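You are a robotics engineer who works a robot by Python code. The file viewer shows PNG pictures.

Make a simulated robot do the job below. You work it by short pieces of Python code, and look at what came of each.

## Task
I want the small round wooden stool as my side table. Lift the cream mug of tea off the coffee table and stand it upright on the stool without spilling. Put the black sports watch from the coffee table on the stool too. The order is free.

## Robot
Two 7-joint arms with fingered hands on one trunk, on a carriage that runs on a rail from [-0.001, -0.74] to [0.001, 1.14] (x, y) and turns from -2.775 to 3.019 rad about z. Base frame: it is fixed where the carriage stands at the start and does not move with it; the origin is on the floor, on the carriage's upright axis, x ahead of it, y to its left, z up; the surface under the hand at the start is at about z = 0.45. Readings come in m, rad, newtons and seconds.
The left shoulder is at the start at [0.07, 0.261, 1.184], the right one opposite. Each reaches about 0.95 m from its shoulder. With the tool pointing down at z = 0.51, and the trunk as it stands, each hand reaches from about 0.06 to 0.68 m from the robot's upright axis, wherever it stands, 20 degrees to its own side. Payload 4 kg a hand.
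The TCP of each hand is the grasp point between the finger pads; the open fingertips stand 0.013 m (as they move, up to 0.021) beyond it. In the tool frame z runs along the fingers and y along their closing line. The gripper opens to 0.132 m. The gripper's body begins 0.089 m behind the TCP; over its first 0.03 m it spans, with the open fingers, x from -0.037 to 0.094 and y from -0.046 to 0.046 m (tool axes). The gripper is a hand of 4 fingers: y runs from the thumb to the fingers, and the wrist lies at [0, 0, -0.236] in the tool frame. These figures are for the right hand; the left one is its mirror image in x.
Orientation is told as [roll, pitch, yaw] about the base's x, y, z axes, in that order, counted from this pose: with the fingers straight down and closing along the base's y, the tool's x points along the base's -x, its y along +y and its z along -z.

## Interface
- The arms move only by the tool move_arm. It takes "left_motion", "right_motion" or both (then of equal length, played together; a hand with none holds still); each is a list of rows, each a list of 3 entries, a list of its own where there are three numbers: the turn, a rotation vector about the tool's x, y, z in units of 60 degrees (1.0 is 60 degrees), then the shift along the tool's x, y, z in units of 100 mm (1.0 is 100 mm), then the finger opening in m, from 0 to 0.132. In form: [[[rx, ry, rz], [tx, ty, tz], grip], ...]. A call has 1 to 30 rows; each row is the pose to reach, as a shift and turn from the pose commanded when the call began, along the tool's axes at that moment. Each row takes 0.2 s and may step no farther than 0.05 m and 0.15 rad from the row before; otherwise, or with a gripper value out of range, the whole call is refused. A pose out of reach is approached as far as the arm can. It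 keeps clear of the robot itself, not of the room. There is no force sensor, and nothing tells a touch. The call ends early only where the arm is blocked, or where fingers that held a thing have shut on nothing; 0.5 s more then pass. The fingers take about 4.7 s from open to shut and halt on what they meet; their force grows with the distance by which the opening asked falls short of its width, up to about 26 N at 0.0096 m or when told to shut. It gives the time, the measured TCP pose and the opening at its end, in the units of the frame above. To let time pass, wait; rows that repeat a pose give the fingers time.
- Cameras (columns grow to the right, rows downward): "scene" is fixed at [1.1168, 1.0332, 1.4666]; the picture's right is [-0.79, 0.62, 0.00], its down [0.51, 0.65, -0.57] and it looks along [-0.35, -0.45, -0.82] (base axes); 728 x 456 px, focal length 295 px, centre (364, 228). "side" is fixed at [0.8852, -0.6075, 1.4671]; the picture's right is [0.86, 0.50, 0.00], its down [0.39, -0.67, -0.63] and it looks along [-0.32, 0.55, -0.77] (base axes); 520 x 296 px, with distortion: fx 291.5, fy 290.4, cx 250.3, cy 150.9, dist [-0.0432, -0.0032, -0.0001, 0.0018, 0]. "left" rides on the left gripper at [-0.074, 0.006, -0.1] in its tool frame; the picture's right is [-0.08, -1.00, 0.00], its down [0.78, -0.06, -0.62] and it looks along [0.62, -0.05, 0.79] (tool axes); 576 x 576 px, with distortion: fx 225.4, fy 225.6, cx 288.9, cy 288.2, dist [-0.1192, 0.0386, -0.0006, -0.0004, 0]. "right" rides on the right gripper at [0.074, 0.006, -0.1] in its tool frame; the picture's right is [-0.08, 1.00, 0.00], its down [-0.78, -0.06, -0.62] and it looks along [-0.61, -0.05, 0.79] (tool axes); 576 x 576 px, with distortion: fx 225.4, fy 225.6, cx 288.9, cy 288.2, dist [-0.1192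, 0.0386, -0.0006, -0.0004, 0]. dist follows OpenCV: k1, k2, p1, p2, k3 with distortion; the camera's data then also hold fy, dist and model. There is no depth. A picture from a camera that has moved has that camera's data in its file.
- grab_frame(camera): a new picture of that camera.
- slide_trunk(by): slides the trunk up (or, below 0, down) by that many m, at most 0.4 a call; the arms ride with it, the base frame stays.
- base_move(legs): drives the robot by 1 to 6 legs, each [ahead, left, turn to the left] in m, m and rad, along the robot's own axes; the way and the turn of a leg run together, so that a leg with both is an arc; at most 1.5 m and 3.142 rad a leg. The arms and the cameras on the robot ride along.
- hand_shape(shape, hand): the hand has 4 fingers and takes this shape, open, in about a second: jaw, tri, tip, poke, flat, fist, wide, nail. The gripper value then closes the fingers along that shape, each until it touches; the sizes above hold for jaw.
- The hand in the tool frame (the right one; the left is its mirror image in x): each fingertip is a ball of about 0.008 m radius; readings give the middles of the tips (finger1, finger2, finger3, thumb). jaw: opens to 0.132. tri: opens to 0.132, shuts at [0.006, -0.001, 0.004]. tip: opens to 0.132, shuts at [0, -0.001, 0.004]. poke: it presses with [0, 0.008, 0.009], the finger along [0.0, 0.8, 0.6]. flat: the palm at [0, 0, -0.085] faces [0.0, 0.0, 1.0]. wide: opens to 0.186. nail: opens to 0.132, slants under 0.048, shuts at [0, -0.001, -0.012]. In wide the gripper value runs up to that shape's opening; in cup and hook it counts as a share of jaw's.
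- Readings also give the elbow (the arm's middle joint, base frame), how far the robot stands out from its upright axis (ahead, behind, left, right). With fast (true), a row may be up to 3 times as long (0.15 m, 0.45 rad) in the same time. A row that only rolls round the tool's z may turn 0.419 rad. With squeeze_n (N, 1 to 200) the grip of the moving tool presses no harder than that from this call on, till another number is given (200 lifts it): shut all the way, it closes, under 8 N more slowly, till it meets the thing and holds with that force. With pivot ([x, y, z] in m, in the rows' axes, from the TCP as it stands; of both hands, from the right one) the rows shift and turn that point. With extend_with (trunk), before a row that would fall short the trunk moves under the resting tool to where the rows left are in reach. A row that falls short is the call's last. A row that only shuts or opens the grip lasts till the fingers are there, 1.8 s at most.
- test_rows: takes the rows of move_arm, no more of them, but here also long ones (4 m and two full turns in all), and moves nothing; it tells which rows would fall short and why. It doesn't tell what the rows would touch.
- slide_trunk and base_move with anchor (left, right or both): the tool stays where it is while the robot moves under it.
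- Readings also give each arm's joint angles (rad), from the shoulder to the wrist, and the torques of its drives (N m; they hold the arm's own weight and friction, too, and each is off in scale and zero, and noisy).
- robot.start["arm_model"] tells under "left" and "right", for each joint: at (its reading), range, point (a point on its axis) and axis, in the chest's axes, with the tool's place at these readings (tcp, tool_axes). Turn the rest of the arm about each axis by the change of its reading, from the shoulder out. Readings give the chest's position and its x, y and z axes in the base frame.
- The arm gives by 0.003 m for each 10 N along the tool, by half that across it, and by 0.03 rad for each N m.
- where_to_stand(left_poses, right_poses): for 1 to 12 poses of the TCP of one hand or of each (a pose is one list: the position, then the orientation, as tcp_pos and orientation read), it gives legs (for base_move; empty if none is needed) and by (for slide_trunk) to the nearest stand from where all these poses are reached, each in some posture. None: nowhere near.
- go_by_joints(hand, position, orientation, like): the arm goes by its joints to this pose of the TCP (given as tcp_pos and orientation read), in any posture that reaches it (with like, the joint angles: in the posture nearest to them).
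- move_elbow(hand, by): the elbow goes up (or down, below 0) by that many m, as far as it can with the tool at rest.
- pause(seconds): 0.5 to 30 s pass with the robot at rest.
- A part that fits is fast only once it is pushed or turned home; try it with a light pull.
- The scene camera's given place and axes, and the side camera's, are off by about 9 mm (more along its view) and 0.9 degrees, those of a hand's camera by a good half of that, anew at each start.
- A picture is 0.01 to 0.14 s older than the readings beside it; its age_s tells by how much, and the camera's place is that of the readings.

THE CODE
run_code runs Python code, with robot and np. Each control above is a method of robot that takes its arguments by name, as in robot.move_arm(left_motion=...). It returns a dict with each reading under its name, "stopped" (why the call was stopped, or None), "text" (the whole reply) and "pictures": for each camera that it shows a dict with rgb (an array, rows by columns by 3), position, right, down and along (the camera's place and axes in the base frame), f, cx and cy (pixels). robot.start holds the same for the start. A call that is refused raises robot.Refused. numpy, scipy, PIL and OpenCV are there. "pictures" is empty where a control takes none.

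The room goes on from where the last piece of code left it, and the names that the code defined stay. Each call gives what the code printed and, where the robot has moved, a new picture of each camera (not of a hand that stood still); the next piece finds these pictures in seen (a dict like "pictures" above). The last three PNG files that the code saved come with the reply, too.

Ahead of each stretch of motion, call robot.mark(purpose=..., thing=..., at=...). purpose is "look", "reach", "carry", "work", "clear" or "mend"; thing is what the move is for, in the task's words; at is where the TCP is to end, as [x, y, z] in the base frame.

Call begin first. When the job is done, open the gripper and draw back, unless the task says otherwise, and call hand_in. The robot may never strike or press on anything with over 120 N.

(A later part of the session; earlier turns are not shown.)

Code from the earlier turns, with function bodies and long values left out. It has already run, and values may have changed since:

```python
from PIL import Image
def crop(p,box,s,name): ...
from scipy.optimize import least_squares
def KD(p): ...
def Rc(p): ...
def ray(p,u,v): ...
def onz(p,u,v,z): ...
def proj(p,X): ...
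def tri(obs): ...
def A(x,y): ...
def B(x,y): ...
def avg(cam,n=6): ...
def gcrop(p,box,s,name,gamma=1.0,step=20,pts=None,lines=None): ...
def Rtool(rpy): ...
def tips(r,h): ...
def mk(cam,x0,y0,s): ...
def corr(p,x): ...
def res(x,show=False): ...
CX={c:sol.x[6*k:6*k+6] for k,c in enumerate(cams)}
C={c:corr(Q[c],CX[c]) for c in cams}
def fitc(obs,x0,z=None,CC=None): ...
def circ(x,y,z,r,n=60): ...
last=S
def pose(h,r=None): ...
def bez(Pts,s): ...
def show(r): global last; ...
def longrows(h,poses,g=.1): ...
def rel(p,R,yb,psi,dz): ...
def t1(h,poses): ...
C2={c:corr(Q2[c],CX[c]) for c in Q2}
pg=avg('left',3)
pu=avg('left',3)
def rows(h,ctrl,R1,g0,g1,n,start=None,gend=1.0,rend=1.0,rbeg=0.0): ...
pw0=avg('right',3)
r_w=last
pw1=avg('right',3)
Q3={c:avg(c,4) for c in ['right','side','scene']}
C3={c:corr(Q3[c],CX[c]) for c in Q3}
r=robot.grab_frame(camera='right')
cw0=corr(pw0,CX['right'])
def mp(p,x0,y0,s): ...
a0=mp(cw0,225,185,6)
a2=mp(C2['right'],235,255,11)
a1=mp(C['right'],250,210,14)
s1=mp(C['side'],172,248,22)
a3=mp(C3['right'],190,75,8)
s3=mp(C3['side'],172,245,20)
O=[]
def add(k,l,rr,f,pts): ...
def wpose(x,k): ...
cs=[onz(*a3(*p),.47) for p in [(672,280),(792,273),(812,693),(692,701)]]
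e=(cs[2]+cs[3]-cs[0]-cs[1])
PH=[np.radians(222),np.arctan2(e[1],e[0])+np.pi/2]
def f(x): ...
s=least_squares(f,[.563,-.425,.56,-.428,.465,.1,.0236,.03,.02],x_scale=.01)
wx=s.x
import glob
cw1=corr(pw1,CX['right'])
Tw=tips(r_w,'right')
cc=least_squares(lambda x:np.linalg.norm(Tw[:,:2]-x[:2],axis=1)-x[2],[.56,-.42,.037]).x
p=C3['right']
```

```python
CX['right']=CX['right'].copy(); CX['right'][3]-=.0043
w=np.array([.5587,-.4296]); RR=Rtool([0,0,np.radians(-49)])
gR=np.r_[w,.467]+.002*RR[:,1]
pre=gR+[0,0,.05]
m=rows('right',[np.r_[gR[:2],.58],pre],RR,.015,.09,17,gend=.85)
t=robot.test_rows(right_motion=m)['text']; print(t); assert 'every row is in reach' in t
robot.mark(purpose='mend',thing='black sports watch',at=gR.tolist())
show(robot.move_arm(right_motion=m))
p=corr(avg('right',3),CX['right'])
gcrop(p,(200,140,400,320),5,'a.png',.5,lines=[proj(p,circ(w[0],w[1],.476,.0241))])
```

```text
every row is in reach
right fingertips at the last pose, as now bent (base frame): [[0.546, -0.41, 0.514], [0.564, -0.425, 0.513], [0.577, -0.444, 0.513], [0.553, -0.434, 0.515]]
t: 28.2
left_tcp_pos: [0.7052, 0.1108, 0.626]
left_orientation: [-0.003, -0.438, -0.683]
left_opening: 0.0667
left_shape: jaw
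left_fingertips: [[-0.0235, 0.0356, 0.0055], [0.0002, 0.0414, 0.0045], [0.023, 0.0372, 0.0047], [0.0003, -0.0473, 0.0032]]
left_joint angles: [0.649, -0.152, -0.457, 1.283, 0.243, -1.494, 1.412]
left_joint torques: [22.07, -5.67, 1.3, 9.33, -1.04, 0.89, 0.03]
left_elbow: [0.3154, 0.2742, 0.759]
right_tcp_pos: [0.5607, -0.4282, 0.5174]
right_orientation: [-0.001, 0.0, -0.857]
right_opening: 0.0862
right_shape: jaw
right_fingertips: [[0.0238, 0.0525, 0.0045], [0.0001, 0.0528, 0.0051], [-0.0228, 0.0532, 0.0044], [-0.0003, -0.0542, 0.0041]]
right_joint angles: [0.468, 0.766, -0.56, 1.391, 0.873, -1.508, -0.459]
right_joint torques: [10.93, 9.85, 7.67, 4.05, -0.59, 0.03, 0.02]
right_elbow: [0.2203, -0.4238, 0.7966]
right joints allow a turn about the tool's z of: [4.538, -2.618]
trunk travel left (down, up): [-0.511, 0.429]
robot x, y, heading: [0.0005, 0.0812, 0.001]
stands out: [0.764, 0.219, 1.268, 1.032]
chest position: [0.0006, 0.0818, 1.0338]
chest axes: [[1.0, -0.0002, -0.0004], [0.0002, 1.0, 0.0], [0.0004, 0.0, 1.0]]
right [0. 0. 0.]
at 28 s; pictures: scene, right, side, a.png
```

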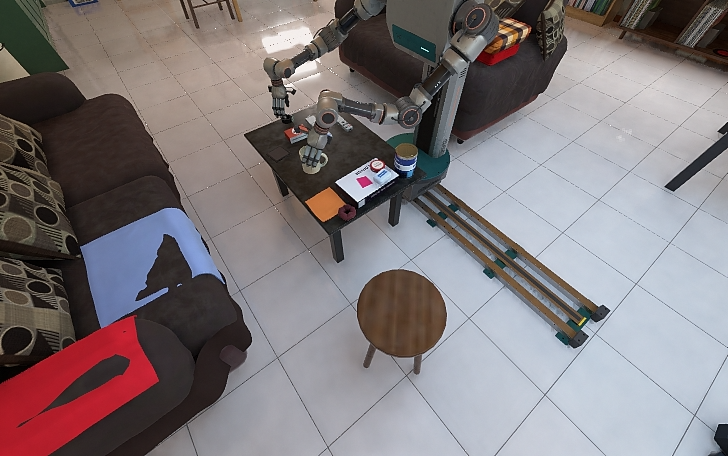

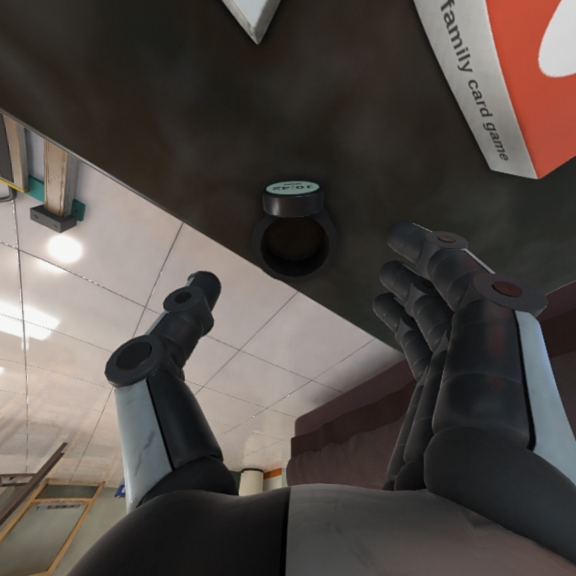

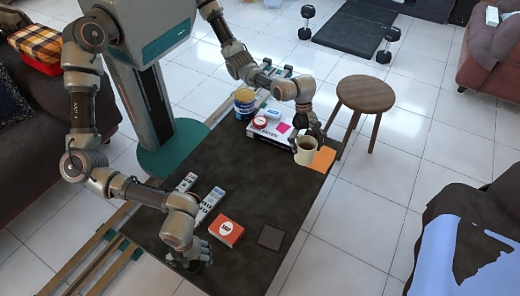

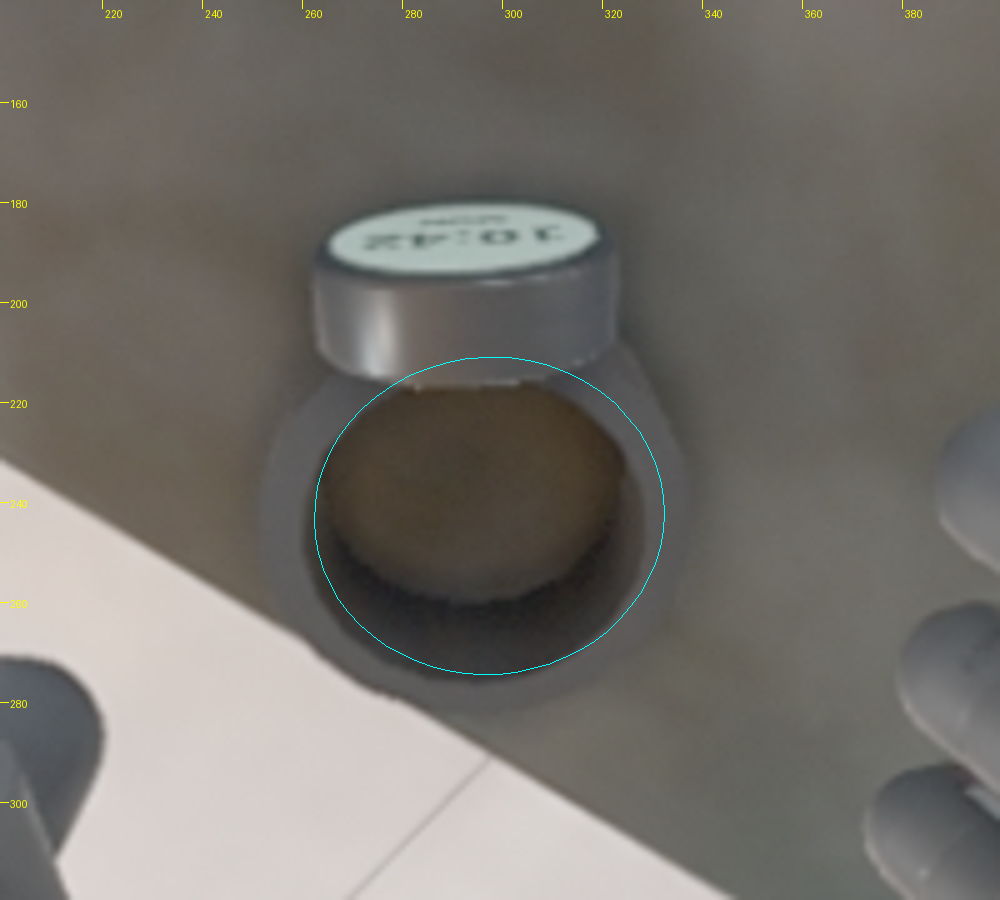

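```python
w=w-.002*RR[:2,1]-.0007*RR[:2,0]; gR=np.r_[w,.4665]+.0025*RR[:,1]
r=robot.move_arm(right_motion=rows('right',[gR],RR,.087,.08,5)); show(r)
pw2=avg('right',2)
if r['stopped'] is None and np.linalg.norm(np.array(r['right_tcp_pos'])-gR)<.004:
    show(robot.move_arm(right_motion=[[[0,0,0],[0,0,0],0.0]],squeeze_n=20)); r_w2=last
pw3=avg('right',3)
def two(p,q,name):
    a=np.hstack([p['rgb'][170:380,160:440],q['rgb'][170:380,160:440]])
    Image.fromarray(((a/255)**.55*255).astype(np.uint8)).resize((1680,630),Image.BICUBIC).save(name)
two(pw2,pw3,'a.png')
```

```text
t: 29.6
left_tcp_pos: [0.7053, 0.1108, 0.6259]
left_orientation: [-0.003, -0.438, -0.683]
left_opening: 0.0667
left_shape: jaw
left_fingertips: [[-0.0235, 0.0356, 0.0055], [0.0002, 0.0414, 0.0045], [0.023, 0.0372, 0.0047], [0.0003, -0.0473, 0.0032]]
left_joint angles: [0.649, -0.152, -0.457, 1.283, 0.243, -1.494, 1.412]
left_joint torques: [22.42, -6.09, 1.36, 9.78, -1.01, 0.88, -0.02]
left_elbow: [0.3154, 0.2742, 0.759]
right_tcp_pos: [0.5593, -0.43, 0.4668]
right_orientation: [-0.003, 0.003, -0.854]
right_opening: 0.0792
right_shape: jaw
right_fingertips: [[0.0231, 0.0481, 0.0063], [0.0002, 0.0475, 0.0052], [-0.0228, 0.0458, 0.0047], [-0.0003, -0.0474, 0.004]]
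right_joint angles: [0.468, 0.707, -0.597, 1.243, 0.841, -1.396, -0.517]
right_joint torques: [10.24, 9.7, 7.0, 4.47, -0.61, 0.14, 0.01]
right_elbow: [0.226, -0.4075, 0.7806]
right joints allow a turn about the tool's z of: [4.363, -2.618]
trunk travel left (down, up): [-0.511, 0.429]
robot x, y, heading: [0.0005, 0.0812, 0.001]
stands out: [0.764, 0.219, 1.268, 1.032]
chest position: [0.0007, 0.0818, 1.0338]
chest axes: [[1.0, -0.0002, -0.0005], [0.0002, 1.0, 0.0], [0.0005, 0.0, 1.0]]
right [0. 0. 0.]
t: 32.0
left_tcp_pos: [0.7053, 0.1108, 0.6259]
left_orientation: [-0.003, -0.438, -0.683]
left_opening: 0.0667
left_shape: jaw
left_fingertips: [[-0.0235, 0.0356, 0.0055], [0.0002, 0.0414, 0.0045], [0.023, 0.0372, 0.0047], [0.0003, -0.0473, 0.0032]]
left_joint angles: [0.649, -0.152, -0.457, 1.283, 0.243, -1.494, 1.412]
left_joint torques: [22.03, -5.87, 1.32, 9.45, -1.02, 0.9, 0.01]
left_elbow: [0.3154, 0.2742, 0.759]
right_tcp_pos: [0.5585, -0.4301, 0.4662]
right_orientation: [-0.003, 0.003, -0.854]
right_opening: 0.0483
right_shape: jaw
right_fingertips: [[0.023, 0.0273, 0.005], [0.0, 0.0349, 0.0055], [-0.0228, 0.0249, 0.0052], [0.0003, -0.0375, 0.0032]]
right_joint angles: [0.464, 0.709, -0.597, 1.246, 0.84, -1.396, -0.515]
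right_joint torques: [10.49, 9.61, 6.75, 4.07, -0.57, 0.18, -0.06]
right_elbow: [0.2252, -0.404, 0.7817]
right joints allow a turn about the tool's z of: [4.363, -2.618]
trunk travel left (down, up): [-0.511, 0.429]
robot x, y, heading: [0.0005, 0.0812, 0.001]
stands out: [0.764, 0.219, 1.268, 1.032]
chest position: [0.0007, 0.0818, 1.0338]
chest axes: [[1.0, -0.0002, -0.0006], [0.0002, 1.0, 0.0], [0.0006, 0.0, 1.0]]
right [0. 0. 0.]
at 32 s; pictures: scene, right, side, a.png
```

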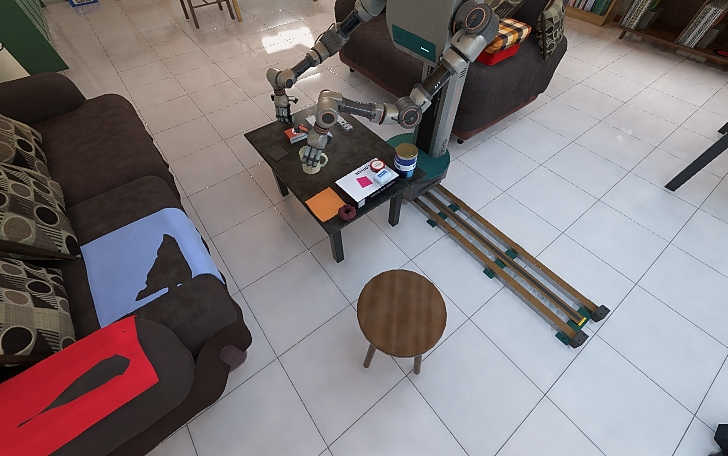

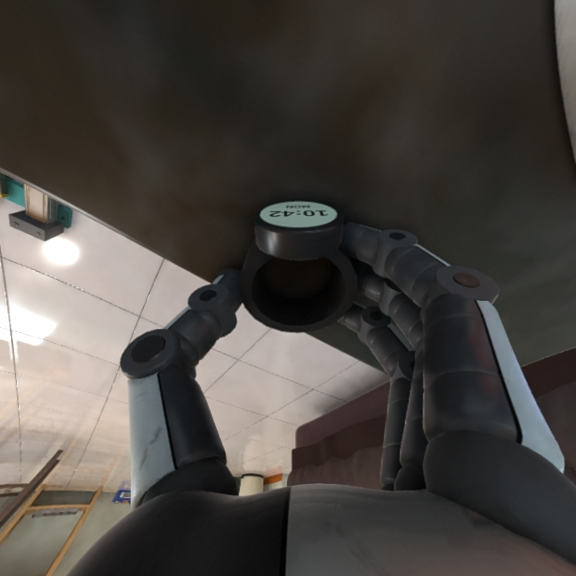

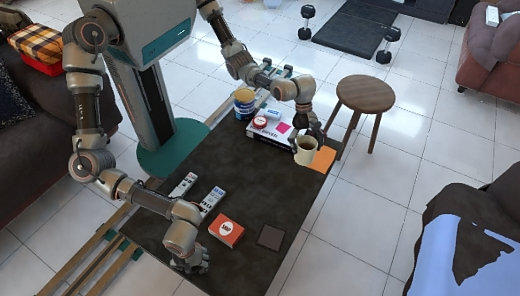

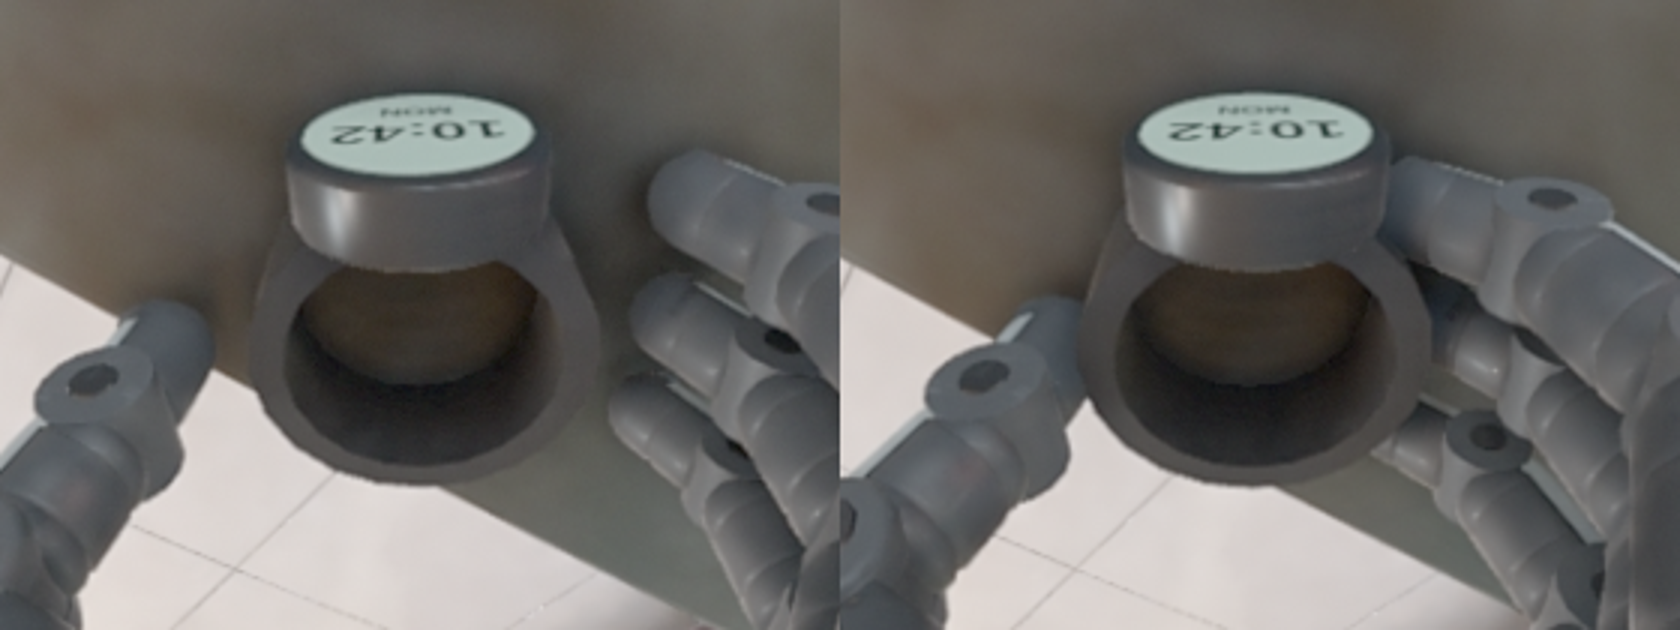

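```python
topR=np.array([.60,-.385,.565])
robot.mark(purpose='carry',thing='black sports watch',at=topR.tolist())
p0,R0=pose('right')
show(robot.move_arm(right_motion=rows('right',[p0+[0,0,.08],topR],Rtool([0,0,np.radians(-20)]),0,0,8)))
pw4=avg('right',3); two(pw3,pw4,'a.png')
```

```text
t: 34.1
left_tcp_pos: [0.7053, 0.1107, 0.626]
left_orientation: [-0.003, -0.438, -0.683]
left_opening: 0.0667
left_shape: jaw
left_fingertips: [[-0.0235, 0.0356, 0.0055], [0.0002, 0.0414, 0.0045], [0.023, 0.0372, 0.0047], [0.0003, -0.0473, 0.0032]]
left_joint angles: [0.649, -0.152, -0.457, 1.283, 0.243, -1.494, 1.414]
left_joint torques: [22.33, -6.05, 1.3, 9.51, -1.02, 0.83, -0.01]
left_elbow: [0.3154, 0.2742, 0.759]
right_tcp_pos: [0.5997, -0.3831, 0.565]
right_orientation: [0.001, -0.004, -0.348]
right_opening: 0.048
right_shape: jaw
right_fingertips: [[0.023, 0.0273, 0.005], [0.0, 0.0349, 0.0055], [-0.0228, 0.0249, 0.0052], [0.0003, -0.0375, 0.0032]]
right_joint angles: [0.623, 0.745, -0.677, 1.422, 0.918, -1.585, -0.859]
right_joint torques: [12.68, 7.77, 7.8, 3.88, -0.55, 0.07, -0.02]
right_elbow: [0.2578, -0.4175, 0.8167]
right joints allow a turn about the tool's z of: [4.887, -2.269]
trunk travel left (down, up): [-0.511, 0.429]
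robot x, y, heading: [0.0005, 0.0812, 0.001]
stands out: [0.764, 0.219, 1.268, 1.032]
chest position: [0.0006, 0.0817, 1.0338]
chest axes: [[1.0, -0.0003, -0.0005], [0.0003, 1.0, 0.0001], [0.0005, -0.0001, 1.0]]
right [0. 0. 0.]
at 34 s; pictures: scene, right, side, a.png
```

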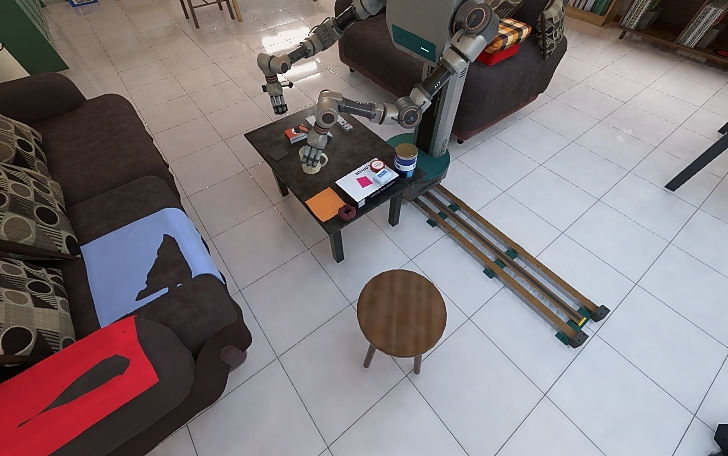

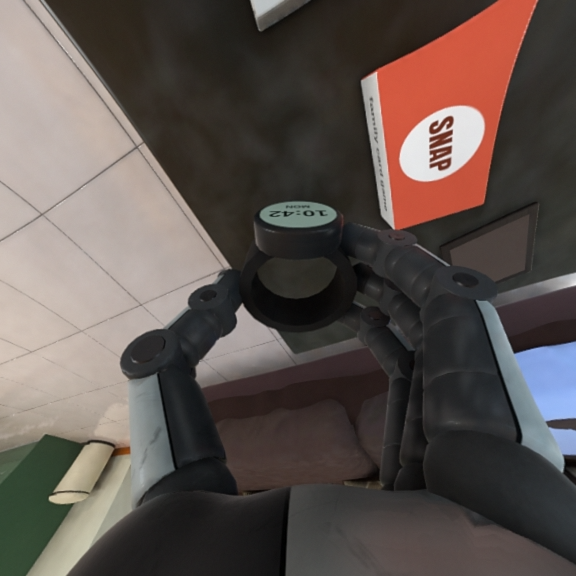

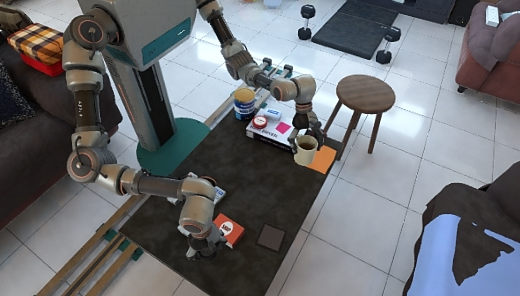

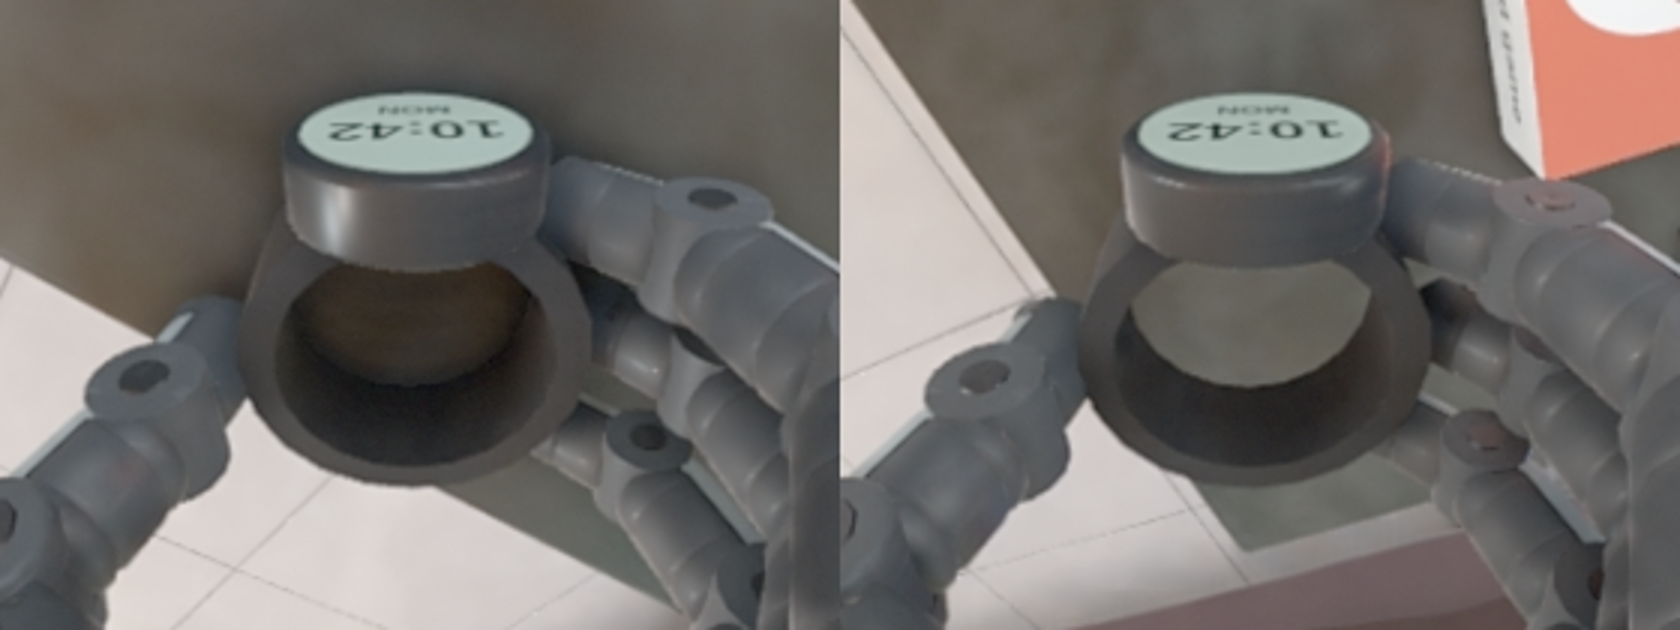

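```python
robot.mark(purpose='carry',thing='cream mug of tea',at=[.78,.865,.516])
show(robot.base_move(legs=[[0,.58,0]]))
Q4={c:avg(c,3) for c in ['left','right']}
two(pw4,Q4['right'],'a.png')
p4=corr(Q4['left'],CX['left'])
gcrop(p4,(0,0,400,450),2.5,'b.png',.8,lines=[proj(p4,circ(.7893,.806,.4472,.1576,120))])
```

```text
t: 37.7
left_tcp_pos: [0.7071, 0.6843, 0.6252]
left_orientation: [-0.003, -0.435, -0.682]
left_opening: 0.0667
left_shape: jaw
left_fingertips: [[-0.0235, 0.0356, 0.0055], [0.0002, 0.0414, 0.0045], [0.023, 0.0372, 0.0047], [0.0003, -0.0473, 0.0032]]
left_joint angles: [0.649, -0.152, -0.457, 1.283, 0.243, -1.494, 1.412]
left_joint torques: [22.42, -6.13, 1.02, 9.72, -0.95, 0.92, 0.01]
left_elbow: [0.3138, 0.8436, 0.757]
right_tcp_pos: [0.6014, 0.1895, 0.5651]
right_orientation: [0.0, -0.004, -0.348]
right_opening: 0.048
right_shape: jaw
right_fingertips: [[0.023, 0.0273, 0.005], [0.0, 0.0349, 0.0055], [-0.0228, 0.0249, 0.0052], [0.0003, -0.0375, 0.0032]]
right_joint angles: [0.623, 0.745, -0.677, 1.421, 0.918, -1.587, -0.859]
right_joint torques: [12.28, 7.6, 7.85, 4.21, -0.59, 0.04, -0.03]
right_elbow: [0.2576, 0.1562, 0.8164]
trunk travel left (down, up): [-0.511, 0.429]
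robot x, y, heading: [-0.0029, 0.6588, 0.004]
stands out: [0.764, 0.218, 0.695, 1.605]
chest position: [0.0014, 0.6551, 1.033]
chest axes: [[1.0, -0.0007, -0.0012], [0.0007, 1.0, -0.0001], [0.0012, 0.0001, 1.0]]
left [0. 0. 0.]
right [0. 0. 0.]
at 38 s; pictures: scene, right, left, side, a.png, b.png
```

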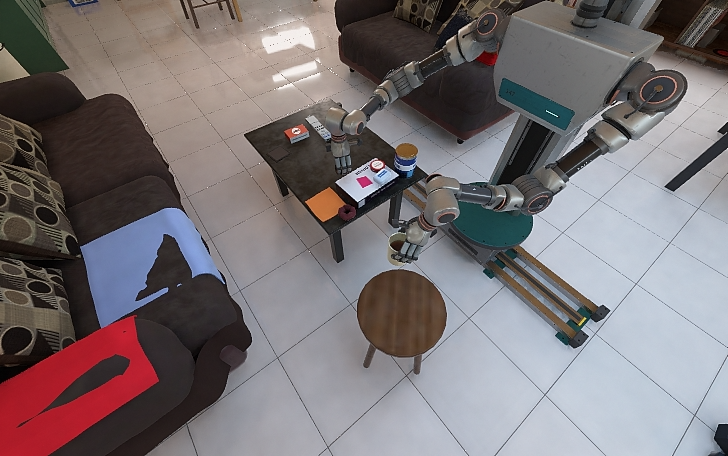

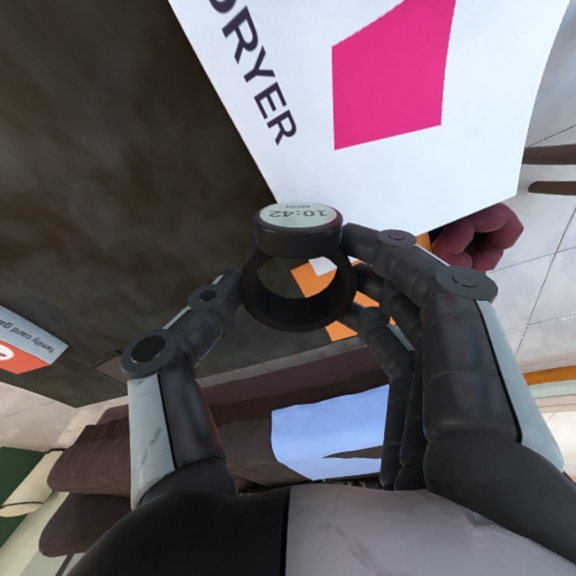

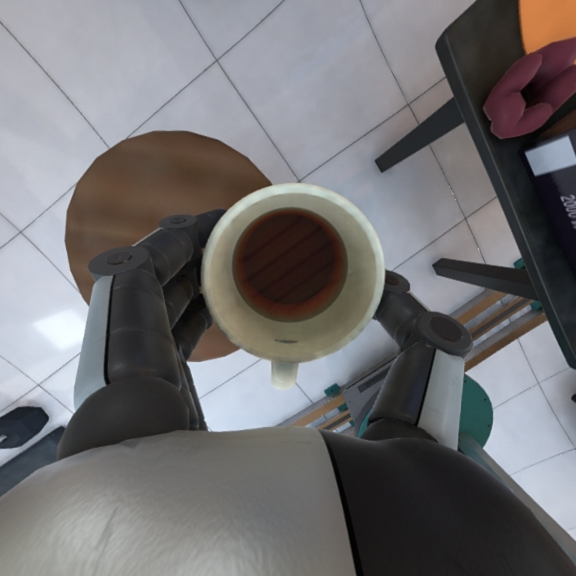

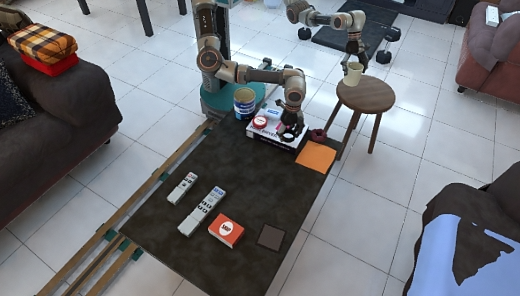

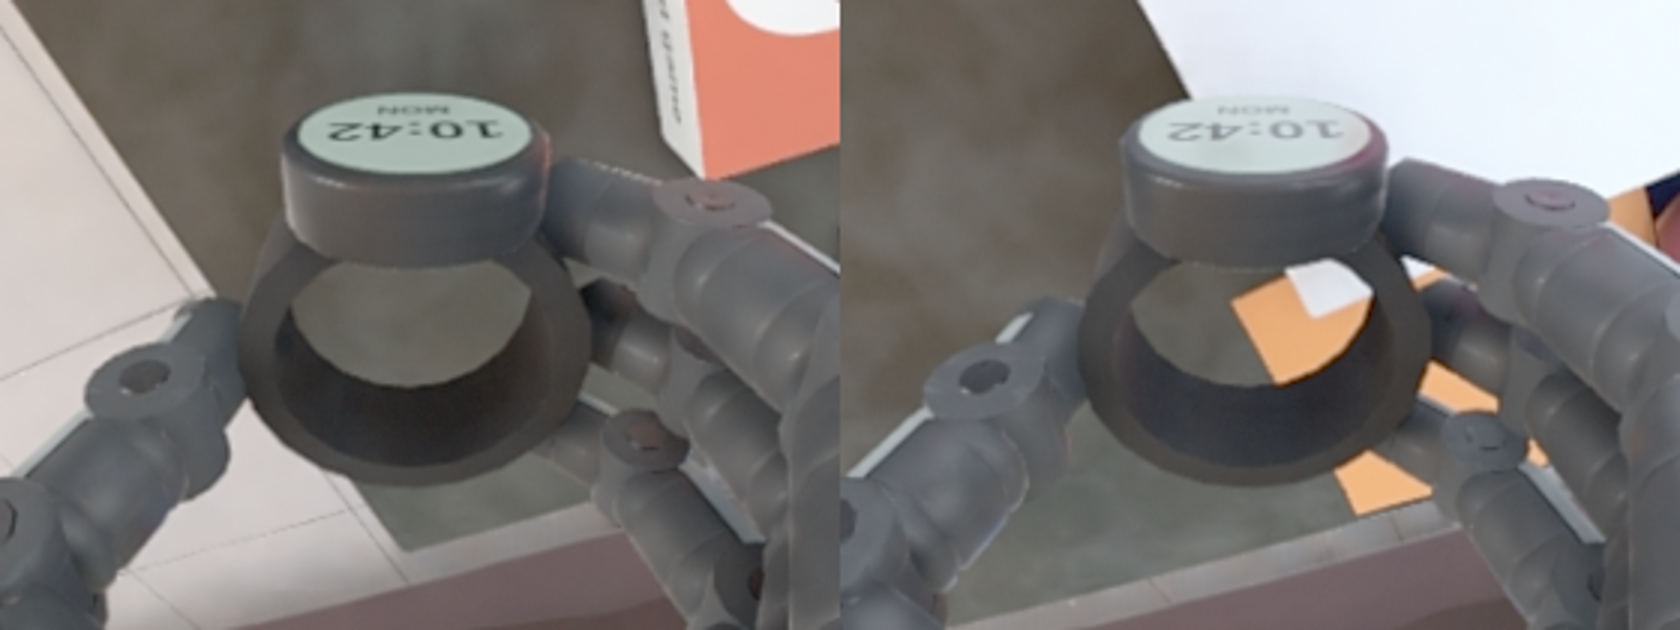

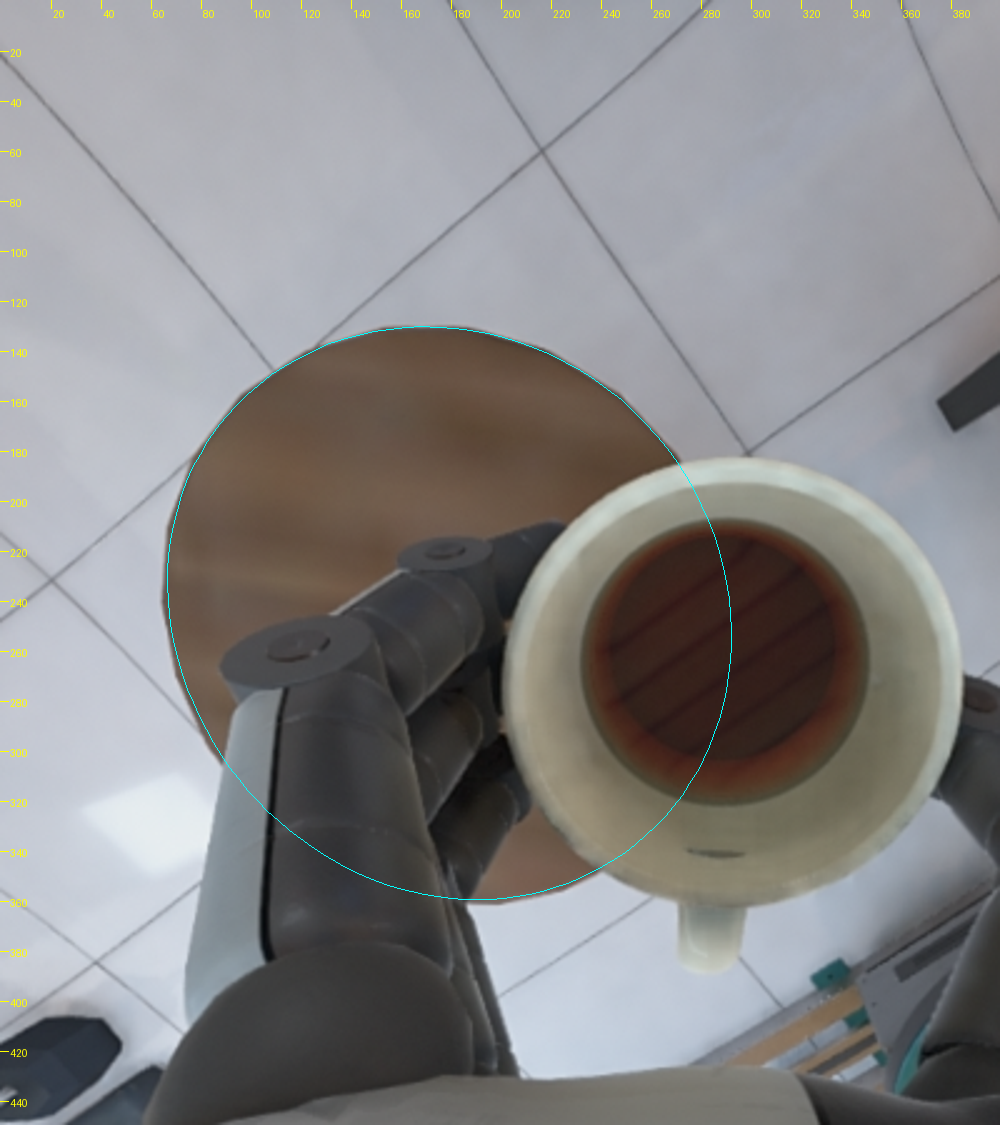

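```python
RP=Rtool([-.002,-.435,np.radians(-15)]); place=np.array([.778,.865,.5164])
hov=place+[0,0,.022]
m=rows('left',[np.r_[place[:2],.62],hov],RP,0,0,14,rend=.85)
print(t1('left',[(hov,RP),(place-[0,0,.005],RP)]))
t=robot.test_rows(left_motion=m)['text']; print(t); assert 'every row is in reach' in t
robot.mark(purpose='carry',thing='cream mug of tea',at=place.tolist())
show(robot.move_arm(left_motion=m))
Q5={c:avg(c,4) for c in ['left','side','scene']}
p5=corr(Q5['left'],CX['left'])
gcrop(p5,(0,0,576,480),2,'b.png',.8,lines=[proj(p5,circ(.7893,.806,.4472,.1576,120))])
gcrop(Q5['side'],(330,45,400,120),12,'a.png',.8)
```

```text
every row is in reach
every row is in reach
left fingertips at the last pose, as now bent (base frame): [[0.81, 0.894, 0.544], [0.791, 0.905, 0.534], [0.77, 0.906, 0.525], [0.767, 0.82, 0.536]]
t: 41.1
left_tcp_pos: [0.7771, 0.8645, 0.5385]
left_orientation: [0.002, -0.437, -0.265]
left_opening: 0.0667
left_shape: jaw
left_fingertips: [[-0.0235, 0.0356, 0.0055], [0.0002, 0.0414, 0.0045], [0.023, 0.0372, 0.0047], [0.0003, -0.0473, 0.0032]]
left_joint angles: [0.73, -0.016, -0.295, 0.888, 0.192, -1.161, 1.545]
left_joint torques: [24.98, -0.87, 1.2, 10.01, -1.31, 0.88, 0.06]
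left_elbow: [0.3443, 0.9004, 0.7749]
right_tcp_pos: [0.6011, 0.1897, 0.5654]
right_orientation: [0.0, -0.004, -0.348]
right_opening: 0.048
right_shape: jaw
right_fingertips: [[0.023, 0.0273, 0.005], [0.0, 0.0349, 0.0055], [-0.0228, 0.0249, 0.0052], [0.0003, -0.0375, 0.0032]]
right_joint angles: [0.623, 0.745, -0.677, 1.421, 0.918, -1.587, -0.859]
right_joint torques: [12.29, 7.68, 8.01, 4.18, -0.62, 0.11, -0.05]
right_elbow: [0.2576, 0.1562, 0.8164]
left joints allow a turn about the tool's z of: [5.236, -1.745]
trunk travel left (down, up): [-0.511, 0.429]
robot x, y, heading: [-0.0029, 0.6591, 0.004]
stands out: [0.82, 0.218, 0.695, 1.605]
chest position: [0.0009, 0.6554, 1.0331]
chest axes: [[1.0, -0.0007, -0.0006], [0.0007, 1.0, -0.0001], [0.0006, 0.0001, 1.0]]
left [0. 0. 0.]
side [0. 0. 0.]
scene [0. 0. 0.]
at 41 s; pictures: scene, left, side, b.png, a.png
```

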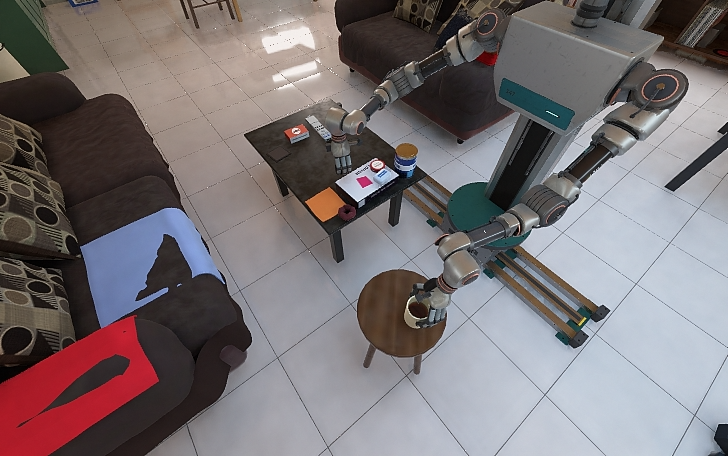

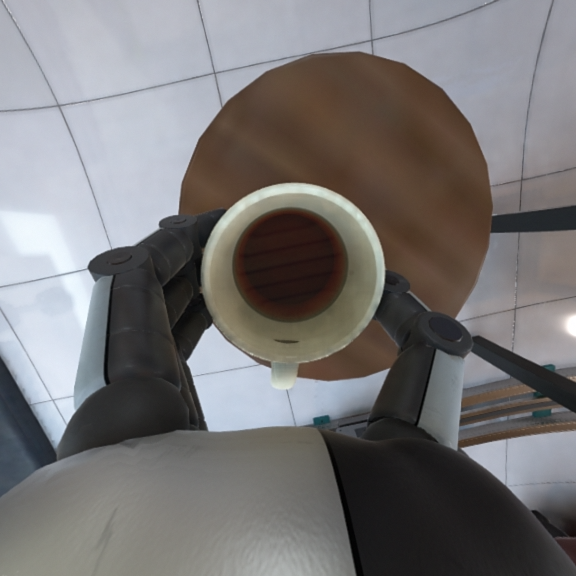

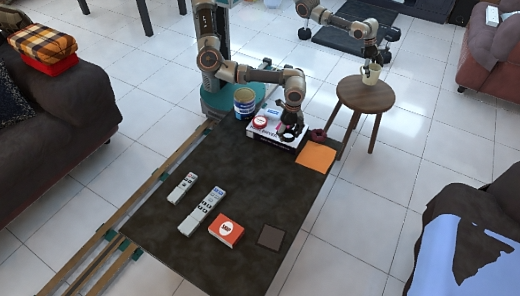

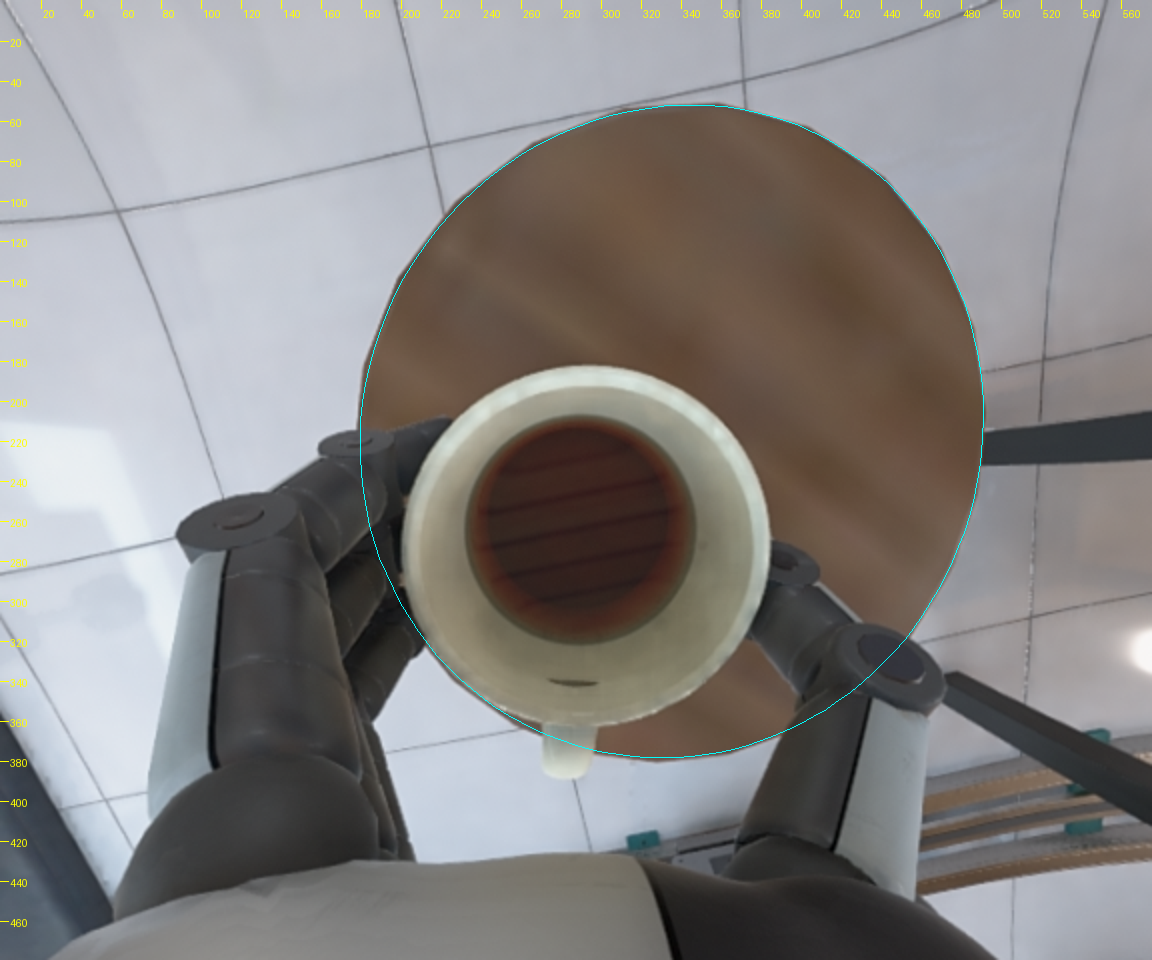

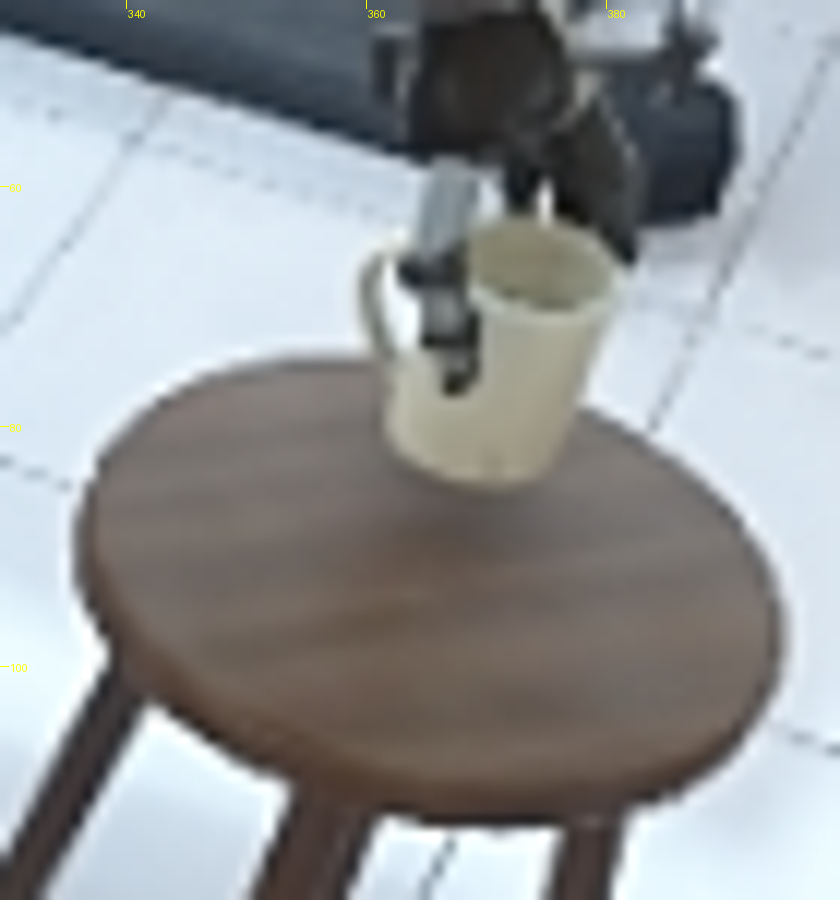

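```python
from scipy.ndimage import map_coordinates,gaussian_filter1d
def edges(p,c,z,r,dr,test,chan):
    out=[]; img=np.array(p['rgb'],float)
    for a in np.radians(np.arange(0,360,2)):
        rr=np.linspace(r-dr,r+dr,61); uv=proj(p,np.c_[c[0]+rr*np.cos(a),c[1]+rr*np.sin(a),np.full(61,z)])
        v=np.array([map_coordinates(img[...,k],[uv[:,1],uv[:,0]],order=1) for k in range(3)]).T
        if test(v[:10].mean(0),v[-10:].mean(0)):
            g=np.abs(gaussian_filter1d(v[:,chan],2,order=1)); out.append(uv[np.argmax(g)])
    return np.array(out)
tst=lambda i,o: i[0]>i[2]*1.25 and i[0]>60 and o[2]>130 and o[2]>o[0]
E=[(p,edges(p,(.7893,.806),.4472,.158,.01,tst,2)) for p in (p4,p5)]
CC={0:p4,1:p5}; obs=[(k,u,v) for k in (0,1) for u,v in E[k][1]]
print([len(e[1]) for e in E],fitc(obs,[.789,.806,.447,.158],CC=CC))
# check of the same camera on the coaster's corners (table height)
ca=C2['left'];cb=corr(pg,CX['left']);cu=corr(pu,CX['left'])
for A_,B_,U_ in [((389,154),(432,168),(413,181)),((339,86),(361,70),(369,124)),((454,95),(535,78),(467,133))]:
    print(tri([(ca,*A_),(cb,*B_),(cu,*U_)]))
```

```text
[96, 116] (array([0.7886, 0.8072, 0.4473, 0.1592]), np.float64(0.0006344083212254875))
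(array([ 0.6854, -0.1586,  0.4598]), [0.0012, 0.0004, 0.0008])
(array([ 0.7755, -0.1497,  0.4552]), [0.0011, 0.0011, 0.0008])
(array([ 0.6958, -0.2505,  0.4594]), [0.0004, 0.0007, 0.0005])
at 41 s; pictures: none, as the robot has not moved
```

```python
p0,R0=pose('left')
show(robot.move_arm(left_motion=rows('left',[[p0[0],p0[1],.5148]],None,0,0,5)))
p6=avg('left',3)
Image.fromarray(np.hstack([Q5['left']['rgb'][150:420,150:450],p6['rgb'][150:420,150:450]]).astype(np.uint8)).resize((1500,675),Image.BICUBIC).save('b.png')
gcrop(avg('side',4),(330,45,400,120),12,'a.png',.8)
```

```text
t: 42.3
left_tcp_pos: [0.7796, 0.8658, 0.5159]
left_orientation: [0.001, -0.438, -0.266]
left_opening: 0.0667
left_shape: jaw
left_fingertips: [[-0.0235, 0.0356, 0.0055], [0.0002, 0.0414, 0.0045], [0.023, 0.0372, 0.0047], [0.0003, -0.0473, 0.0032]]
left_joint angles: [0.749, -0.023, -0.305, 0.782, 0.202, -1.075, 1.534]
left_joint torques: [24.51, -1.4, 0.34, 8.85, -1.13, 0.7, 0.02]
left_elbow: [0.3467, 0.8946, 0.7831]
right_tcp_pos: [0.6011, 0.1897, 0.5655]
right_orientation: [0.0, -0.004, -0.348]
right_opening: 0.048
right_shape: jaw
right_fingertips: [[0.023, 0.0273, 0.005], [0.0, 0.0349, 0.0055], [-0.0228, 0.0249, 0.0052], [0.0003, -0.0375, 0.0032]]
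right_joint angles: [0.623, 0.745, -0.677, 1.421, 0.918, -1.587, -0.859]
right_joint torques: [11.89, 8.15, 8.17, 3.74, -0.6, 0.19, -0.05]
right_elbow: [0.2576, 0.1562, 0.8164]
left joints allow a turn about the tool's z of: [5.236, -1.745]
trunk travel left (down, up): [-0.511, 0.429]
robot x, y, heading: [-0.0029, 0.6591, 0.004]
stands out: [0.821, 0.218, 0.695, 1.605]
chest position: [0.0009, 0.6554, 1.0331]
chest axes: [[1.0, -0.0008, -0.0005], [0.0008, 1.0, -0.0001], [0.0005, 0.0001, 1.0]]
left [0. 0. 0.]
side [0. 0. 0.]
at 42 s; pictures: scene, left, side, b.png, a.png
```

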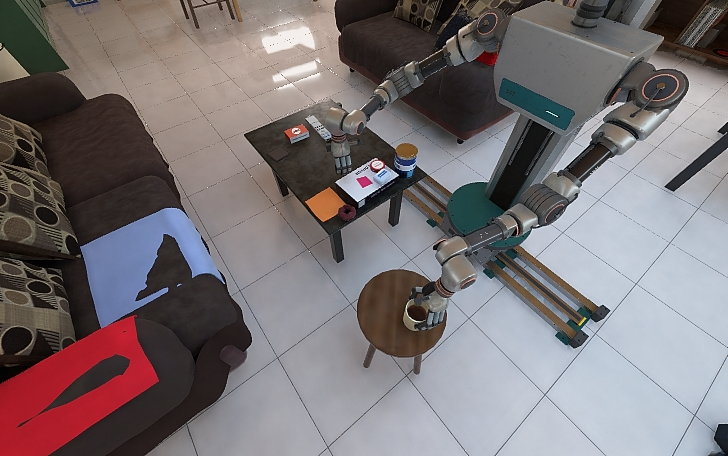

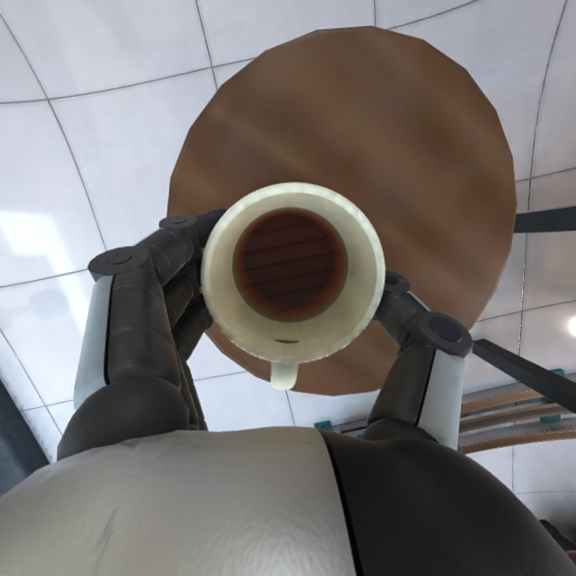

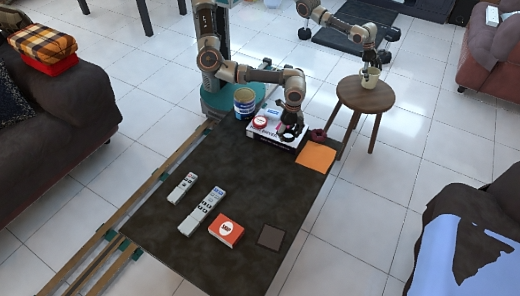

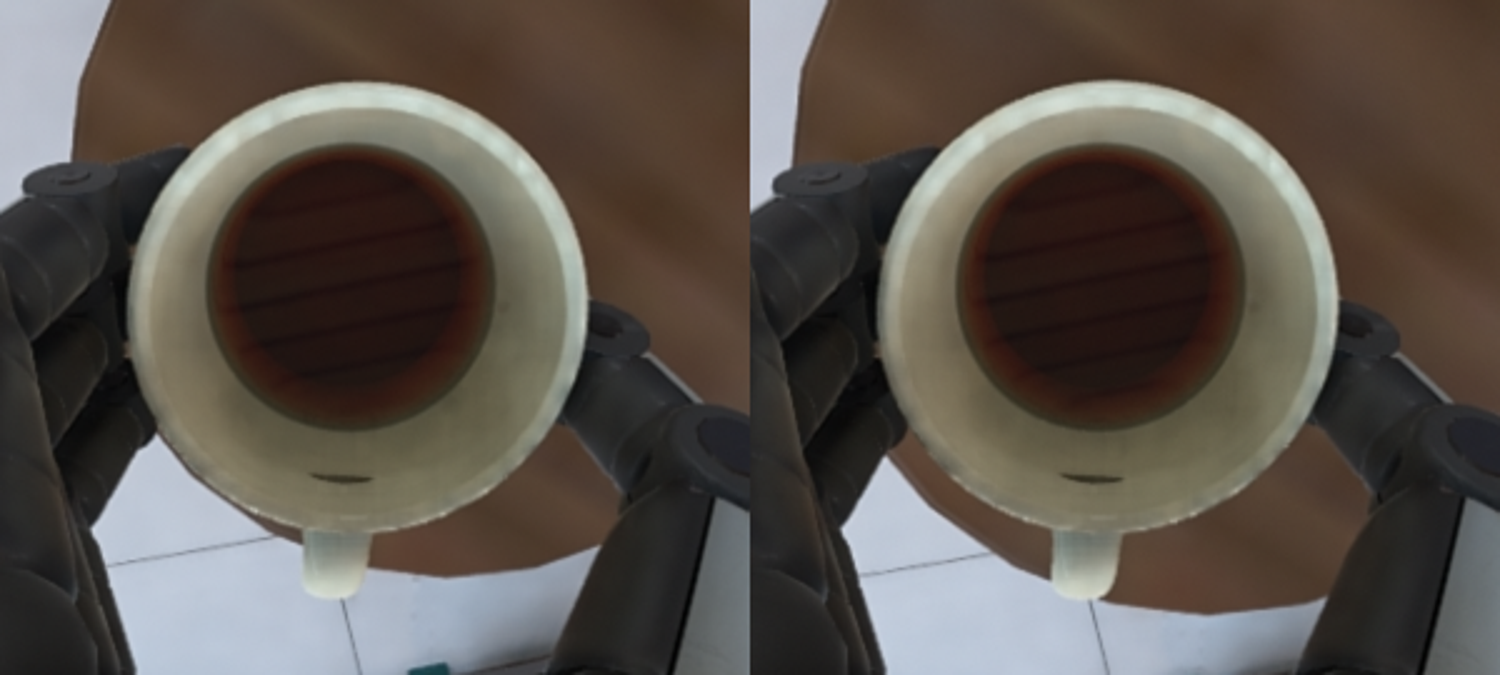

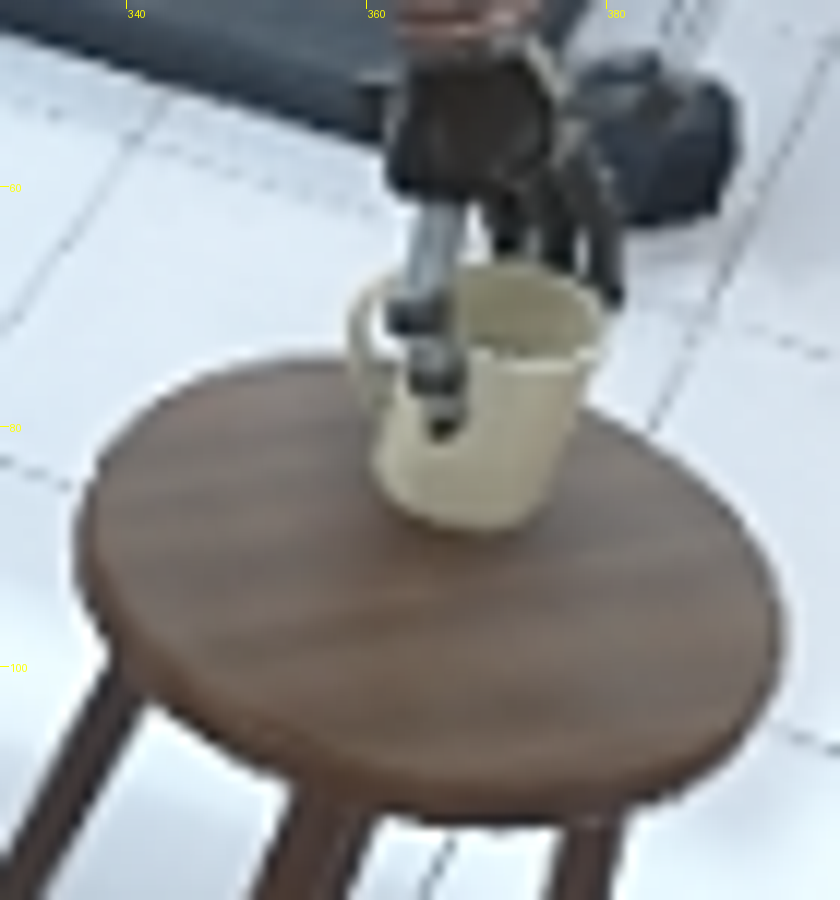

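```python
def rimtop(p):
    col=np.array(p['rgb'],float)[174:190,286:302,1].mean(1); mid=(col[:4].mean()+col[-5:-2].mean())/2
    i=np.argmax(col>mid); return 174+i-1+(mid-col[i-1])/(col[i]-col[i-1])
print([round(rimtop(p),2) for p in (pg,pu,Q5['left'],p6)])
c6=corr(p6,CX['left']); e6=edges(c6,(.7886,.807),.4472,.159,.01,tst,2)
print(fitc(obs+[(2,u,v) for u,v in e6],[.789,.806,.447,.158],CC={0:p4,1:p5,2:c6}))
```

```text
[np.float64(181.72), np.float64(182.4), np.float64(182.61), np.float64(182.12)]
(array([0.7882, 0.8071, 0.4479, 0.159 ]), np.float64(0.000719768076743928))
at 42 s; pictures: none, as the robot has not moved
```

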